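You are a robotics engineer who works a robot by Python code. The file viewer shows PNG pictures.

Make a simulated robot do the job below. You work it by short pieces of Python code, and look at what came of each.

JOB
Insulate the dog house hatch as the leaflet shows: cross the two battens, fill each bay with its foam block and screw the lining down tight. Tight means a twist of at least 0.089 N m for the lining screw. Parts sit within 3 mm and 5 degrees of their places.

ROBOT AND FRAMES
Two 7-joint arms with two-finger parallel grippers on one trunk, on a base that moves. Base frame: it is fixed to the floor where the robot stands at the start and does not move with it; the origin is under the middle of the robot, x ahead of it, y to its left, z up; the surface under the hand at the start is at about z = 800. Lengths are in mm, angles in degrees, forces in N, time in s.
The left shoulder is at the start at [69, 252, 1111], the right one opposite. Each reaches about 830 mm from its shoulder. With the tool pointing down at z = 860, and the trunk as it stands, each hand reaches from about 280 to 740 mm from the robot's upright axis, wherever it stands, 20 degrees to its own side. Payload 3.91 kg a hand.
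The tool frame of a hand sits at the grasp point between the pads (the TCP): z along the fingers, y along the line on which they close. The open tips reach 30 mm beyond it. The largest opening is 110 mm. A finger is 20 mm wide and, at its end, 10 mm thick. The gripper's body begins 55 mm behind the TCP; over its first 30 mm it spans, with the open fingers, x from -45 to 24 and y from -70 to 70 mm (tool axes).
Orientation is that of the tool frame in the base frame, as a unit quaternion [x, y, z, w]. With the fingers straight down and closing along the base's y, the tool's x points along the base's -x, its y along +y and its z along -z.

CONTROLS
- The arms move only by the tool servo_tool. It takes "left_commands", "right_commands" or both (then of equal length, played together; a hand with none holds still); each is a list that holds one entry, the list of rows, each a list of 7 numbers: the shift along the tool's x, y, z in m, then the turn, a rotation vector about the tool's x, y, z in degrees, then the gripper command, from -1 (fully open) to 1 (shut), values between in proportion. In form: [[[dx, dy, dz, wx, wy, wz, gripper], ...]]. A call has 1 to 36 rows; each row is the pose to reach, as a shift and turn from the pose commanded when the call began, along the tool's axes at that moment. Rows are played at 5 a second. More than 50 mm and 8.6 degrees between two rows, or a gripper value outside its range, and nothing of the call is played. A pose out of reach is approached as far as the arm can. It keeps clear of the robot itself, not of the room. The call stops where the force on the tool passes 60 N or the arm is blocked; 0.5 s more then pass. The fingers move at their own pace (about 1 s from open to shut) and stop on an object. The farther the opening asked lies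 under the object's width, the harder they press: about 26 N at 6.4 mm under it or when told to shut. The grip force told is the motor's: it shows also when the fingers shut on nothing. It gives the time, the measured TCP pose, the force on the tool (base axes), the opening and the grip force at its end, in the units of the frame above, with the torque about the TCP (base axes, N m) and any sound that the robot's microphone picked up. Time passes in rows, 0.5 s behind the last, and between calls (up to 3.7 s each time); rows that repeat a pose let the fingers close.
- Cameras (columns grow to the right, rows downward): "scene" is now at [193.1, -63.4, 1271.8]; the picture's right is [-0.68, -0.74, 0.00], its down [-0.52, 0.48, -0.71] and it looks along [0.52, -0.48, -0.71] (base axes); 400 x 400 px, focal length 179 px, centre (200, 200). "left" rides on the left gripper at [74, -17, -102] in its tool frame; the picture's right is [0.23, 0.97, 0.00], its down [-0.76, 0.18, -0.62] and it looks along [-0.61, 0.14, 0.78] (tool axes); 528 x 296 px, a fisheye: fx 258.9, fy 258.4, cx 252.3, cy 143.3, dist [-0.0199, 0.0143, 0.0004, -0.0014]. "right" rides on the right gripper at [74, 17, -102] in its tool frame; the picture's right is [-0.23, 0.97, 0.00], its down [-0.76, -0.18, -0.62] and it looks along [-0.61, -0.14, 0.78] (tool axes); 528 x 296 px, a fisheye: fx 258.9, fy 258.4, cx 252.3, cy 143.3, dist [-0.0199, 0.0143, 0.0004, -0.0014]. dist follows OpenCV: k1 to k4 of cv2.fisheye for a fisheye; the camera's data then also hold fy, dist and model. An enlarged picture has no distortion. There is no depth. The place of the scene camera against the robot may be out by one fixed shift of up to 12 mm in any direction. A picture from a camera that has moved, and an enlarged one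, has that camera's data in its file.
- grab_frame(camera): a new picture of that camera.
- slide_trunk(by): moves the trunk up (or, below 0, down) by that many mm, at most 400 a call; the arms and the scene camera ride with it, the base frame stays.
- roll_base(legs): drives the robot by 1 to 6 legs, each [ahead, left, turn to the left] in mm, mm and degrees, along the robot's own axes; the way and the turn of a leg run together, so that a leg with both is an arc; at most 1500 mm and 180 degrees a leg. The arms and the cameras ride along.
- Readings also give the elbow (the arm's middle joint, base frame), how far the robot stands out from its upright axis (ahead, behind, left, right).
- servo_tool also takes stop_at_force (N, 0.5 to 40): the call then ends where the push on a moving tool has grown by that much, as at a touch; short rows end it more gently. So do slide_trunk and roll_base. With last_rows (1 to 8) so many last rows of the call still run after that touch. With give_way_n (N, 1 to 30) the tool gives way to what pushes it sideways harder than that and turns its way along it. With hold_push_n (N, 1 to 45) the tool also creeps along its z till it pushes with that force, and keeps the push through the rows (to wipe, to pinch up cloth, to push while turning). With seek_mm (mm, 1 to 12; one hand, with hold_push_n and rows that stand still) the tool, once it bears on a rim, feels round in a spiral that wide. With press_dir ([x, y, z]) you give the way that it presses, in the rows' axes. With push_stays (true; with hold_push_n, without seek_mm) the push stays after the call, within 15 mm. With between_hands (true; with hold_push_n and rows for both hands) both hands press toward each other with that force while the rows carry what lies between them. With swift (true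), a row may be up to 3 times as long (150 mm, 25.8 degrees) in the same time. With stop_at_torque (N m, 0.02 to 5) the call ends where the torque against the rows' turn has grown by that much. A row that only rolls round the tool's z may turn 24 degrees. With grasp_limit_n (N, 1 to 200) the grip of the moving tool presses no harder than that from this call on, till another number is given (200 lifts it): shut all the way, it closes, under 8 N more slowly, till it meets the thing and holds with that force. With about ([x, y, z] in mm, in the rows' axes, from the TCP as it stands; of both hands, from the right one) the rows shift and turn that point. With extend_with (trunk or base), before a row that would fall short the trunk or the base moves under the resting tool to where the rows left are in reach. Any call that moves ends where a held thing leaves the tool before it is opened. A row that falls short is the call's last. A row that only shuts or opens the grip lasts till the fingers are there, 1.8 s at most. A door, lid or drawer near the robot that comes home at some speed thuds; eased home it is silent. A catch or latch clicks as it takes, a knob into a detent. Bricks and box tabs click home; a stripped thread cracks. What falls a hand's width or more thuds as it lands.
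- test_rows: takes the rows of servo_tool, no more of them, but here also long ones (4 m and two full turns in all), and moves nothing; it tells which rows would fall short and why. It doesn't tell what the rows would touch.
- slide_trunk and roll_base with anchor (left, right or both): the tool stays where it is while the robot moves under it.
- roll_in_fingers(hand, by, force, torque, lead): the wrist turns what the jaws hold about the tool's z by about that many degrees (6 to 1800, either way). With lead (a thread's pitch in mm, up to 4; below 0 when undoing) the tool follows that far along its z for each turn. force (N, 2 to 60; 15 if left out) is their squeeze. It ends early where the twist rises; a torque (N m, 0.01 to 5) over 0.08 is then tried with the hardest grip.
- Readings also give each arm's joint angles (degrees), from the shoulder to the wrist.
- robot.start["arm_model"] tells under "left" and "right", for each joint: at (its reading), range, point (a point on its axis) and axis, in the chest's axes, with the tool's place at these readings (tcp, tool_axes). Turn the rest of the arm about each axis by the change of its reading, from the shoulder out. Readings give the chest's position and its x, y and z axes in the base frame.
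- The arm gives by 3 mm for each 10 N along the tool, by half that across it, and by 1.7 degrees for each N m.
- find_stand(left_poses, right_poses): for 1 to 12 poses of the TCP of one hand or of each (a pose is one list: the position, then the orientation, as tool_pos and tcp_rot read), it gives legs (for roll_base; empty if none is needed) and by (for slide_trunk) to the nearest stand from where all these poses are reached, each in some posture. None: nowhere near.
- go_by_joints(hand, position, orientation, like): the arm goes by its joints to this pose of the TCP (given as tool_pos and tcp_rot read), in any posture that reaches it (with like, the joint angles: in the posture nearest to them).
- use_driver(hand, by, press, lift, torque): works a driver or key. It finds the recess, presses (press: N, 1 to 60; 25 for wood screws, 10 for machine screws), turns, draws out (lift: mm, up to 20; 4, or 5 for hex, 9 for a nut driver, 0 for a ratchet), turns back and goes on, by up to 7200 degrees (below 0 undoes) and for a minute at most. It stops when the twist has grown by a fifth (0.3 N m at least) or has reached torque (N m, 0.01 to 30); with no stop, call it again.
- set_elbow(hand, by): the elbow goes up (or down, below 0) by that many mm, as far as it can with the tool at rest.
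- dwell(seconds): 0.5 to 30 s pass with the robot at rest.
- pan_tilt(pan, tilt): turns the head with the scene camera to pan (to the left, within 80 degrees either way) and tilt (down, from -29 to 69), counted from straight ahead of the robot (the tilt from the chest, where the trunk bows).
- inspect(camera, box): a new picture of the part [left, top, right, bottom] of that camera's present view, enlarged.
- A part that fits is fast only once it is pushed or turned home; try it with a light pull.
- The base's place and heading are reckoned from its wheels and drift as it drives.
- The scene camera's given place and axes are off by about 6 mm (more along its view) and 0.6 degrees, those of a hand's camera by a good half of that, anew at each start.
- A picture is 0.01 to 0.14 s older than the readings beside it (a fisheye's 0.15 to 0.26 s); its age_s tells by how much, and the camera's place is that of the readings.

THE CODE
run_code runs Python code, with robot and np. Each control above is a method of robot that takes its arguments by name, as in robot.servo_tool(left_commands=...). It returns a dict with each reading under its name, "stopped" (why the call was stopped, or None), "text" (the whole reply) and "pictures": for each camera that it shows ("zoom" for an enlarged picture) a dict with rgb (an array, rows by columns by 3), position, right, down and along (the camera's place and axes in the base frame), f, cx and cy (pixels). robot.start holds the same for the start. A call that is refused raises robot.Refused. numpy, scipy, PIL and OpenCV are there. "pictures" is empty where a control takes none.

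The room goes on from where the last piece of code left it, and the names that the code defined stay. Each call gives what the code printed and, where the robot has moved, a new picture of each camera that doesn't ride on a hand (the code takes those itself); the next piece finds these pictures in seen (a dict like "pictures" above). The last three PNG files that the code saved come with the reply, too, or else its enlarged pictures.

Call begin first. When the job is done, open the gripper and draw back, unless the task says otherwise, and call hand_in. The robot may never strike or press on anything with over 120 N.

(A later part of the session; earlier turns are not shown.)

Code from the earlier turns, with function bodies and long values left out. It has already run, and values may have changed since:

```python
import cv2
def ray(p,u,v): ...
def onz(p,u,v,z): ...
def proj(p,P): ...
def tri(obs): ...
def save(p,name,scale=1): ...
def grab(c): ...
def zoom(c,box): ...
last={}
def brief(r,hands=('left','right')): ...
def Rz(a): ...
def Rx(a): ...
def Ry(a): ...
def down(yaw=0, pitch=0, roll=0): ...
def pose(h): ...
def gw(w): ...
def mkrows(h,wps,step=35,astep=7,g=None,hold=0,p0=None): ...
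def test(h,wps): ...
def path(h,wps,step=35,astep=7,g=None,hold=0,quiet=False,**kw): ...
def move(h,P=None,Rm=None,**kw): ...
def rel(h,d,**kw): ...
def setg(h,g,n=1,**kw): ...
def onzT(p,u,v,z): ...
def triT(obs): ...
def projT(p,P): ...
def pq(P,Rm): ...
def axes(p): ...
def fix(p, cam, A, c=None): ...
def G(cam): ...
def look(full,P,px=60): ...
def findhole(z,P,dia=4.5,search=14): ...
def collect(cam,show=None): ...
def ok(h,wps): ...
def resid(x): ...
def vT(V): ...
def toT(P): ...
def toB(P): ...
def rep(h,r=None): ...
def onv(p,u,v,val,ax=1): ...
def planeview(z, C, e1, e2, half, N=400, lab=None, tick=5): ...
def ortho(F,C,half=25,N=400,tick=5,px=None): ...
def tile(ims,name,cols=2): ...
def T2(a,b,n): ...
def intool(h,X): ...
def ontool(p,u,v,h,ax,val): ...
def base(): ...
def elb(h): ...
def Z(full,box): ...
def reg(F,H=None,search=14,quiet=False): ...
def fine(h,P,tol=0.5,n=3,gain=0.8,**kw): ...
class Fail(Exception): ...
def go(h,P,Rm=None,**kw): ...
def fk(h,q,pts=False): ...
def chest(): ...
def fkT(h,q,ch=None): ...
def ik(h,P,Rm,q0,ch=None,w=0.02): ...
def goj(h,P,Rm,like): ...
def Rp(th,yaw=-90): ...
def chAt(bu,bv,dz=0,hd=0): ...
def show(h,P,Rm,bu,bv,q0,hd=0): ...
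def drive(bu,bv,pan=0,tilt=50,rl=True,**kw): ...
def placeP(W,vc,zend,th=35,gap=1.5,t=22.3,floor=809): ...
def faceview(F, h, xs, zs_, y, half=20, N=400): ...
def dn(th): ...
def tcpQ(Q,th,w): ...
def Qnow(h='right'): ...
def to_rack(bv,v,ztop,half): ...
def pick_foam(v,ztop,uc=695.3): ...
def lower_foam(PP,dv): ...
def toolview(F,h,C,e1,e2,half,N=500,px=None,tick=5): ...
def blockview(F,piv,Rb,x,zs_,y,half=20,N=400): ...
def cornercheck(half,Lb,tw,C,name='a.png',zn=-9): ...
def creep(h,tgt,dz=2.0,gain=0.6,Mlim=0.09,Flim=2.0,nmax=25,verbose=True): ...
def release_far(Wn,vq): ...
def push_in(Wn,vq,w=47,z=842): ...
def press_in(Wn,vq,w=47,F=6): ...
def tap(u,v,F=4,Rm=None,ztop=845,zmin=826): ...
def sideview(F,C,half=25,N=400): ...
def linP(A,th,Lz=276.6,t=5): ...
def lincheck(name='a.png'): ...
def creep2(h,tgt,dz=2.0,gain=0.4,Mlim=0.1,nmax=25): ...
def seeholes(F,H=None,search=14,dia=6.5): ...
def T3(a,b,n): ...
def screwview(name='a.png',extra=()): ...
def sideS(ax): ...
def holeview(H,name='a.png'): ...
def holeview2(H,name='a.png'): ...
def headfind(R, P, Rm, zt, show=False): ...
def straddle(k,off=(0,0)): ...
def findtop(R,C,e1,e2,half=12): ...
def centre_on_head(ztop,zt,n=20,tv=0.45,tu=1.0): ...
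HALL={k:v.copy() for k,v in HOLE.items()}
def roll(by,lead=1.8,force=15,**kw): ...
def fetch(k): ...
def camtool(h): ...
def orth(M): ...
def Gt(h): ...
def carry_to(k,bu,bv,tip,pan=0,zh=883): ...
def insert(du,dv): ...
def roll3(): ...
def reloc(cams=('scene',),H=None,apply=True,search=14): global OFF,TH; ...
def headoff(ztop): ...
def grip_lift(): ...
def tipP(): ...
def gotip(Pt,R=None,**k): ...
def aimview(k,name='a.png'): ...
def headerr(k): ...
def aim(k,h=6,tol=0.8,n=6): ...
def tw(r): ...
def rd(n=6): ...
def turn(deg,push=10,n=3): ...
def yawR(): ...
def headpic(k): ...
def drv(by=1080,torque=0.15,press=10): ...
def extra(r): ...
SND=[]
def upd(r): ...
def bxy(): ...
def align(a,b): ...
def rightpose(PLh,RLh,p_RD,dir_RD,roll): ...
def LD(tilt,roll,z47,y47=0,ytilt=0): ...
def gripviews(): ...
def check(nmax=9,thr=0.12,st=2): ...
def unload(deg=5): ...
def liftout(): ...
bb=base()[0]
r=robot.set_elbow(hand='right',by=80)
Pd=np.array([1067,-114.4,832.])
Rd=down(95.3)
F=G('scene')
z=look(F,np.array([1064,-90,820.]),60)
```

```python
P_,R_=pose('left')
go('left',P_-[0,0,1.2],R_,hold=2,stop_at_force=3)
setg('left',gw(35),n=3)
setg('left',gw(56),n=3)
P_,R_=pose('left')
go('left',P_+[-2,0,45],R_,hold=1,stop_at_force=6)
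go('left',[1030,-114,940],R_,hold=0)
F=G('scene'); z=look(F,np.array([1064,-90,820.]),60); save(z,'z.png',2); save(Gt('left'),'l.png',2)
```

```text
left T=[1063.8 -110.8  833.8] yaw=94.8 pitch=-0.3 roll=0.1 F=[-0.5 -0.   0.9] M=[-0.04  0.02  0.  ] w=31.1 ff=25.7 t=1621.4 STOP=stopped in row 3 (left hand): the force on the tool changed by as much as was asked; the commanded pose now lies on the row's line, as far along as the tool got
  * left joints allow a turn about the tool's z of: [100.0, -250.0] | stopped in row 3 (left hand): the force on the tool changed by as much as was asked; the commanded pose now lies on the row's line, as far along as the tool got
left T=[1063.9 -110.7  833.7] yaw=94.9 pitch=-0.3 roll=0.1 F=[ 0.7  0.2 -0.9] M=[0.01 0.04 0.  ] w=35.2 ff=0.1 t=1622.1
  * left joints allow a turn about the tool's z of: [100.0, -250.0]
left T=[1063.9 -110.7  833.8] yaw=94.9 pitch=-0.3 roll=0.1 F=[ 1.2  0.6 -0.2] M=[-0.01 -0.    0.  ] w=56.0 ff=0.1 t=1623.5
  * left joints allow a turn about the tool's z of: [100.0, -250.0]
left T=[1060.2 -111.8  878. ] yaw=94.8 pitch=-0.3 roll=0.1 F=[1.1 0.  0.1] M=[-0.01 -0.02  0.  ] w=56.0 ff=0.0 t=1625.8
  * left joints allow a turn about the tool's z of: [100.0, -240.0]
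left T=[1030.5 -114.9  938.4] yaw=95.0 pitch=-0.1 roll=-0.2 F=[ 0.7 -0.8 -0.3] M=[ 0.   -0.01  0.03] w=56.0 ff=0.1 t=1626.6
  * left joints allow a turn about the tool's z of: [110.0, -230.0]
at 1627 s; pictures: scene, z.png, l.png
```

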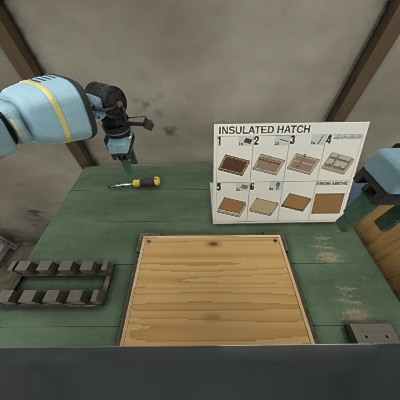

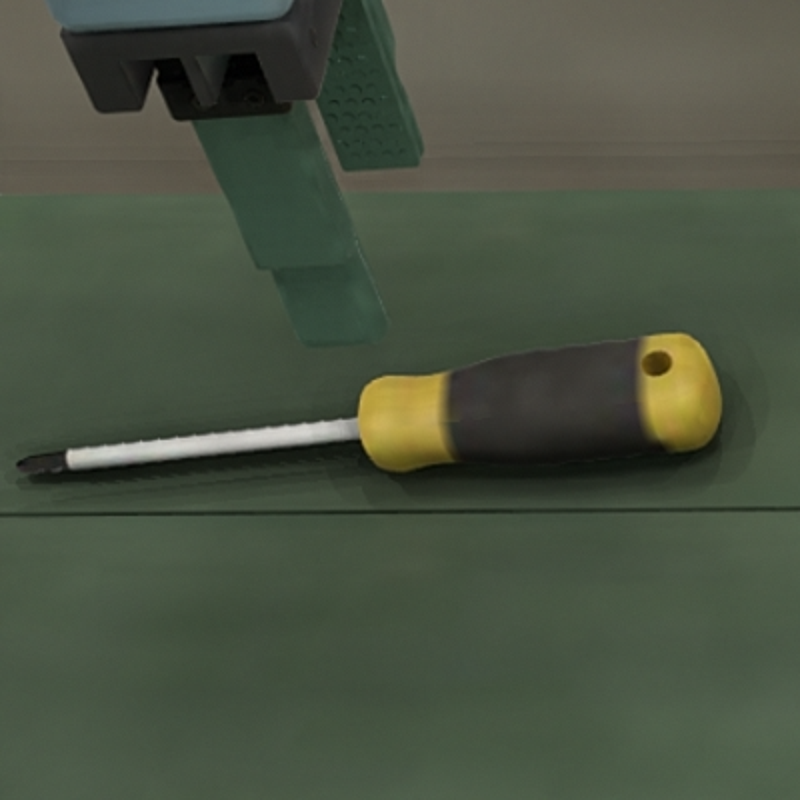

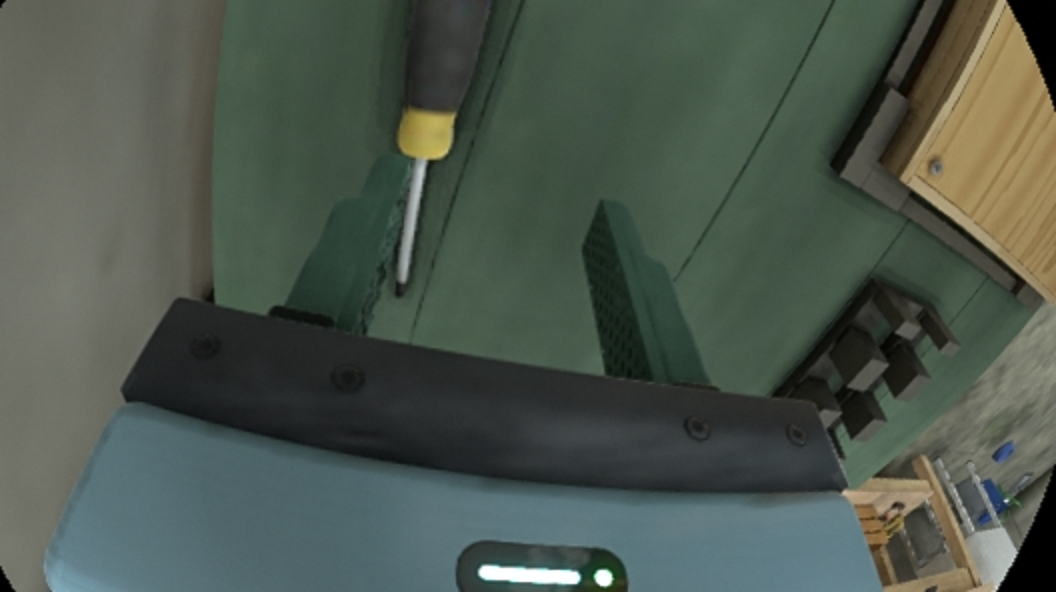

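```python
go('left',[800,-90,1070],down(90),g=-1,hold=0)
setg('right',-1,n=3)
drive(110,-357,0,40)
r=robot.dwell(seconds=3); upd(r); rep('left'); rep('right')
F=G('scene'); save(F,'s.png',2)
ims=[]
for k in ('FL','FR','NL','NR'):
    z=look(F,HALL[k],20); ims.append(cv2.resize(z['rgb'],(450,450),interpolation=cv2.INTER_CUBIC))
z=look(F,np.array([980,-590,920.]),70); ims.insert(2,cv2.resize(z['rgb'],(450,450),interpolation=cv2.INTER_CUBIC))
z=look(F,np.array([1064,-90,815.]),35); ims.append(cv2.resize(z['rgb'],(450,450),interpolation=cv2.INTER_CUBIC))
tile(ims,'a.png',3); print(SND)
```

```text
left T=[ 802.2  -90.4 1071. ] yaw=90.1 pitch=-0.1 roll=0.1 F=[-0.3  0.3  0.3] M=[ 0.06  0.01 -0.04] w=109.8 ff=0.0 t=1628.7
  * left joints allow a turn about the tool's z of: [140.0, -210.0]
right T=[ 715.3 -593.1 1084.6] yaw=0.2 pitch=-0.0 roll=0.0 F=[-0.4 -0.8 -0.1] M=[ 0.02  0.01 -0.02] w=110.0 ff=0.0 t=1629.9
  * right joints allow a turn about the tool's z of: [100.0, -240.0]
NL head -2.3 -1.5 0.72; FL head -2.9 -2.1 0.36; FR head -3.3 -1.6 0.24; NR head -3.1 -0.8 0.74; dth -0.128 shift [-2.79 -1.46]
base (array([ 114.3, -354.2]), np.float64(-0.37))
left T=[ 545.8 -110.  1071.5] yaw=89.5 pitch=-0.1 roll=-0.1 F=[-0.3  0.1 -0.7] M=[0.01 0.   0.01] w=109.8 ff=0.1 t=1636.5
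right T=[ 455.4 -612.9 1084.9] yaw=-0.4 pitch=0.0 roll=-0.2 F=[-0.  -0.2 -0.8] M=[0.01 0.03 0.02] w=110.0 ff=0.2 t=1636.5
[]
at 1636 s; pictures: scene, s.png, a.png
```

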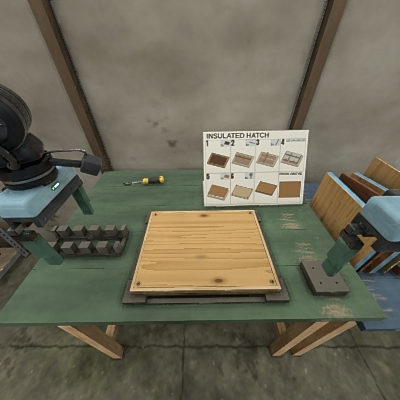

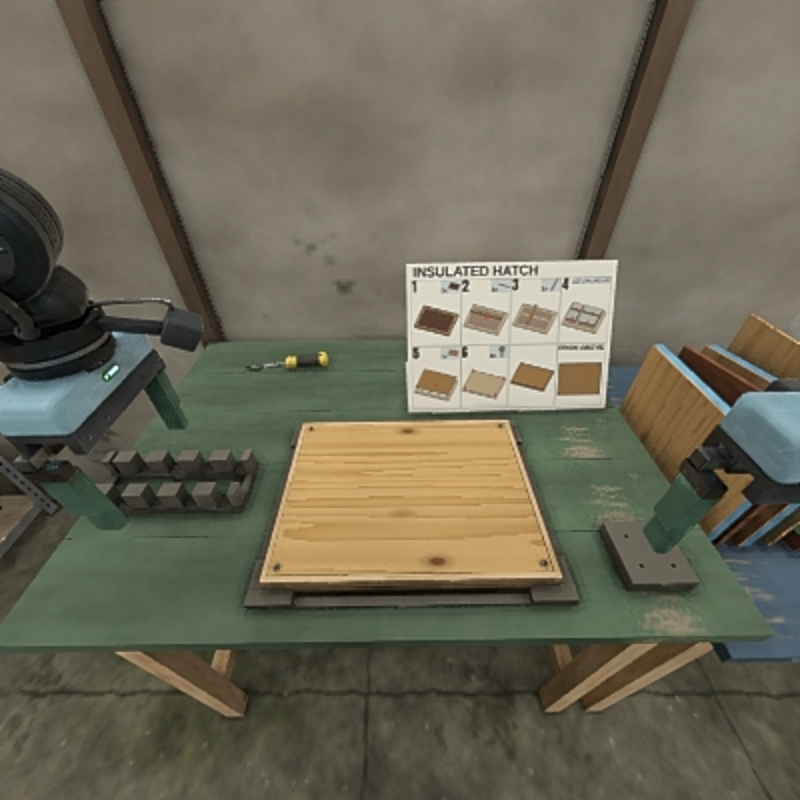

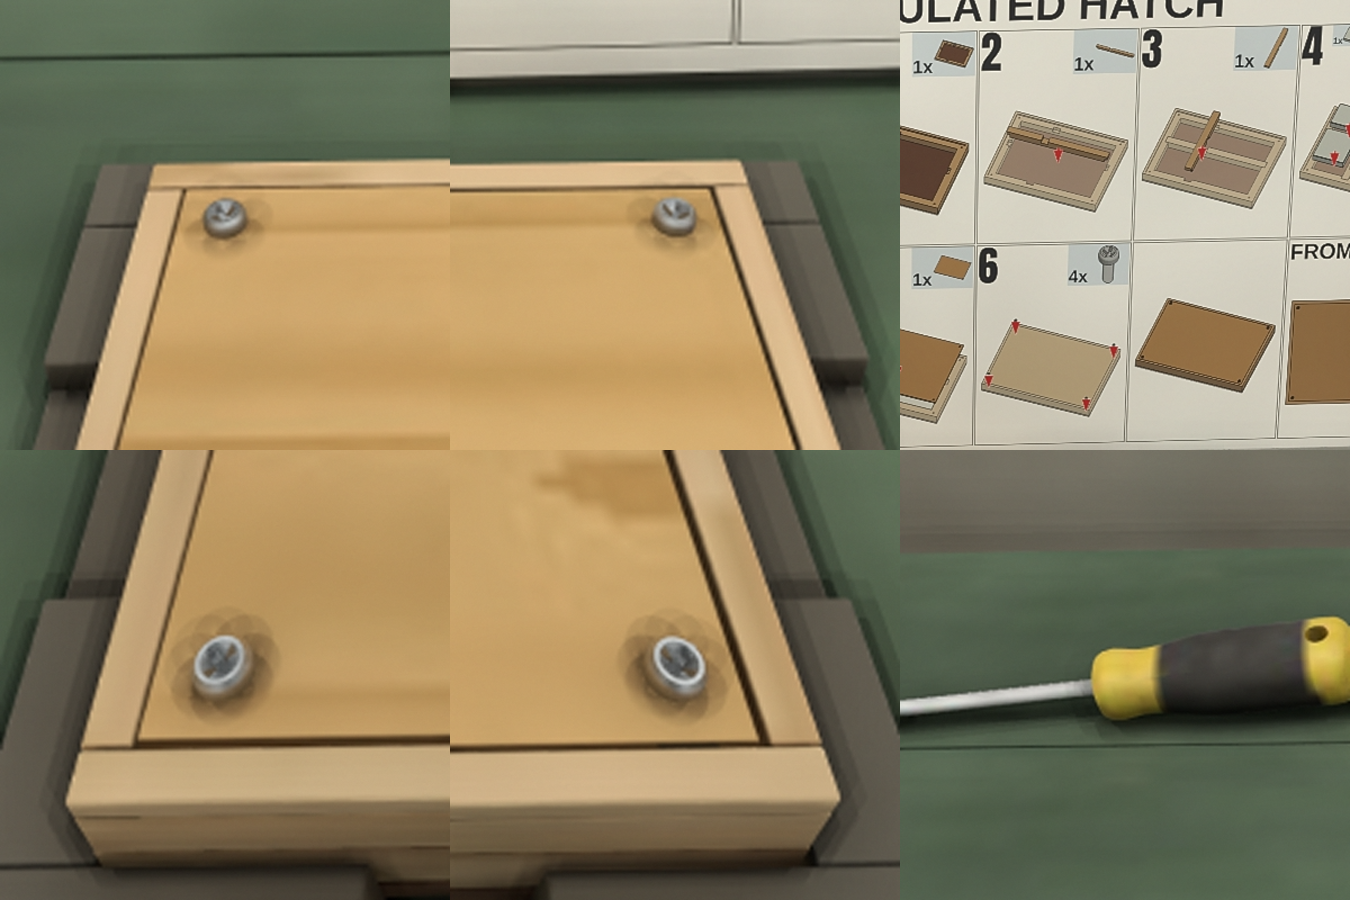

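Request:
hand_in()

```text
Handed in.
```

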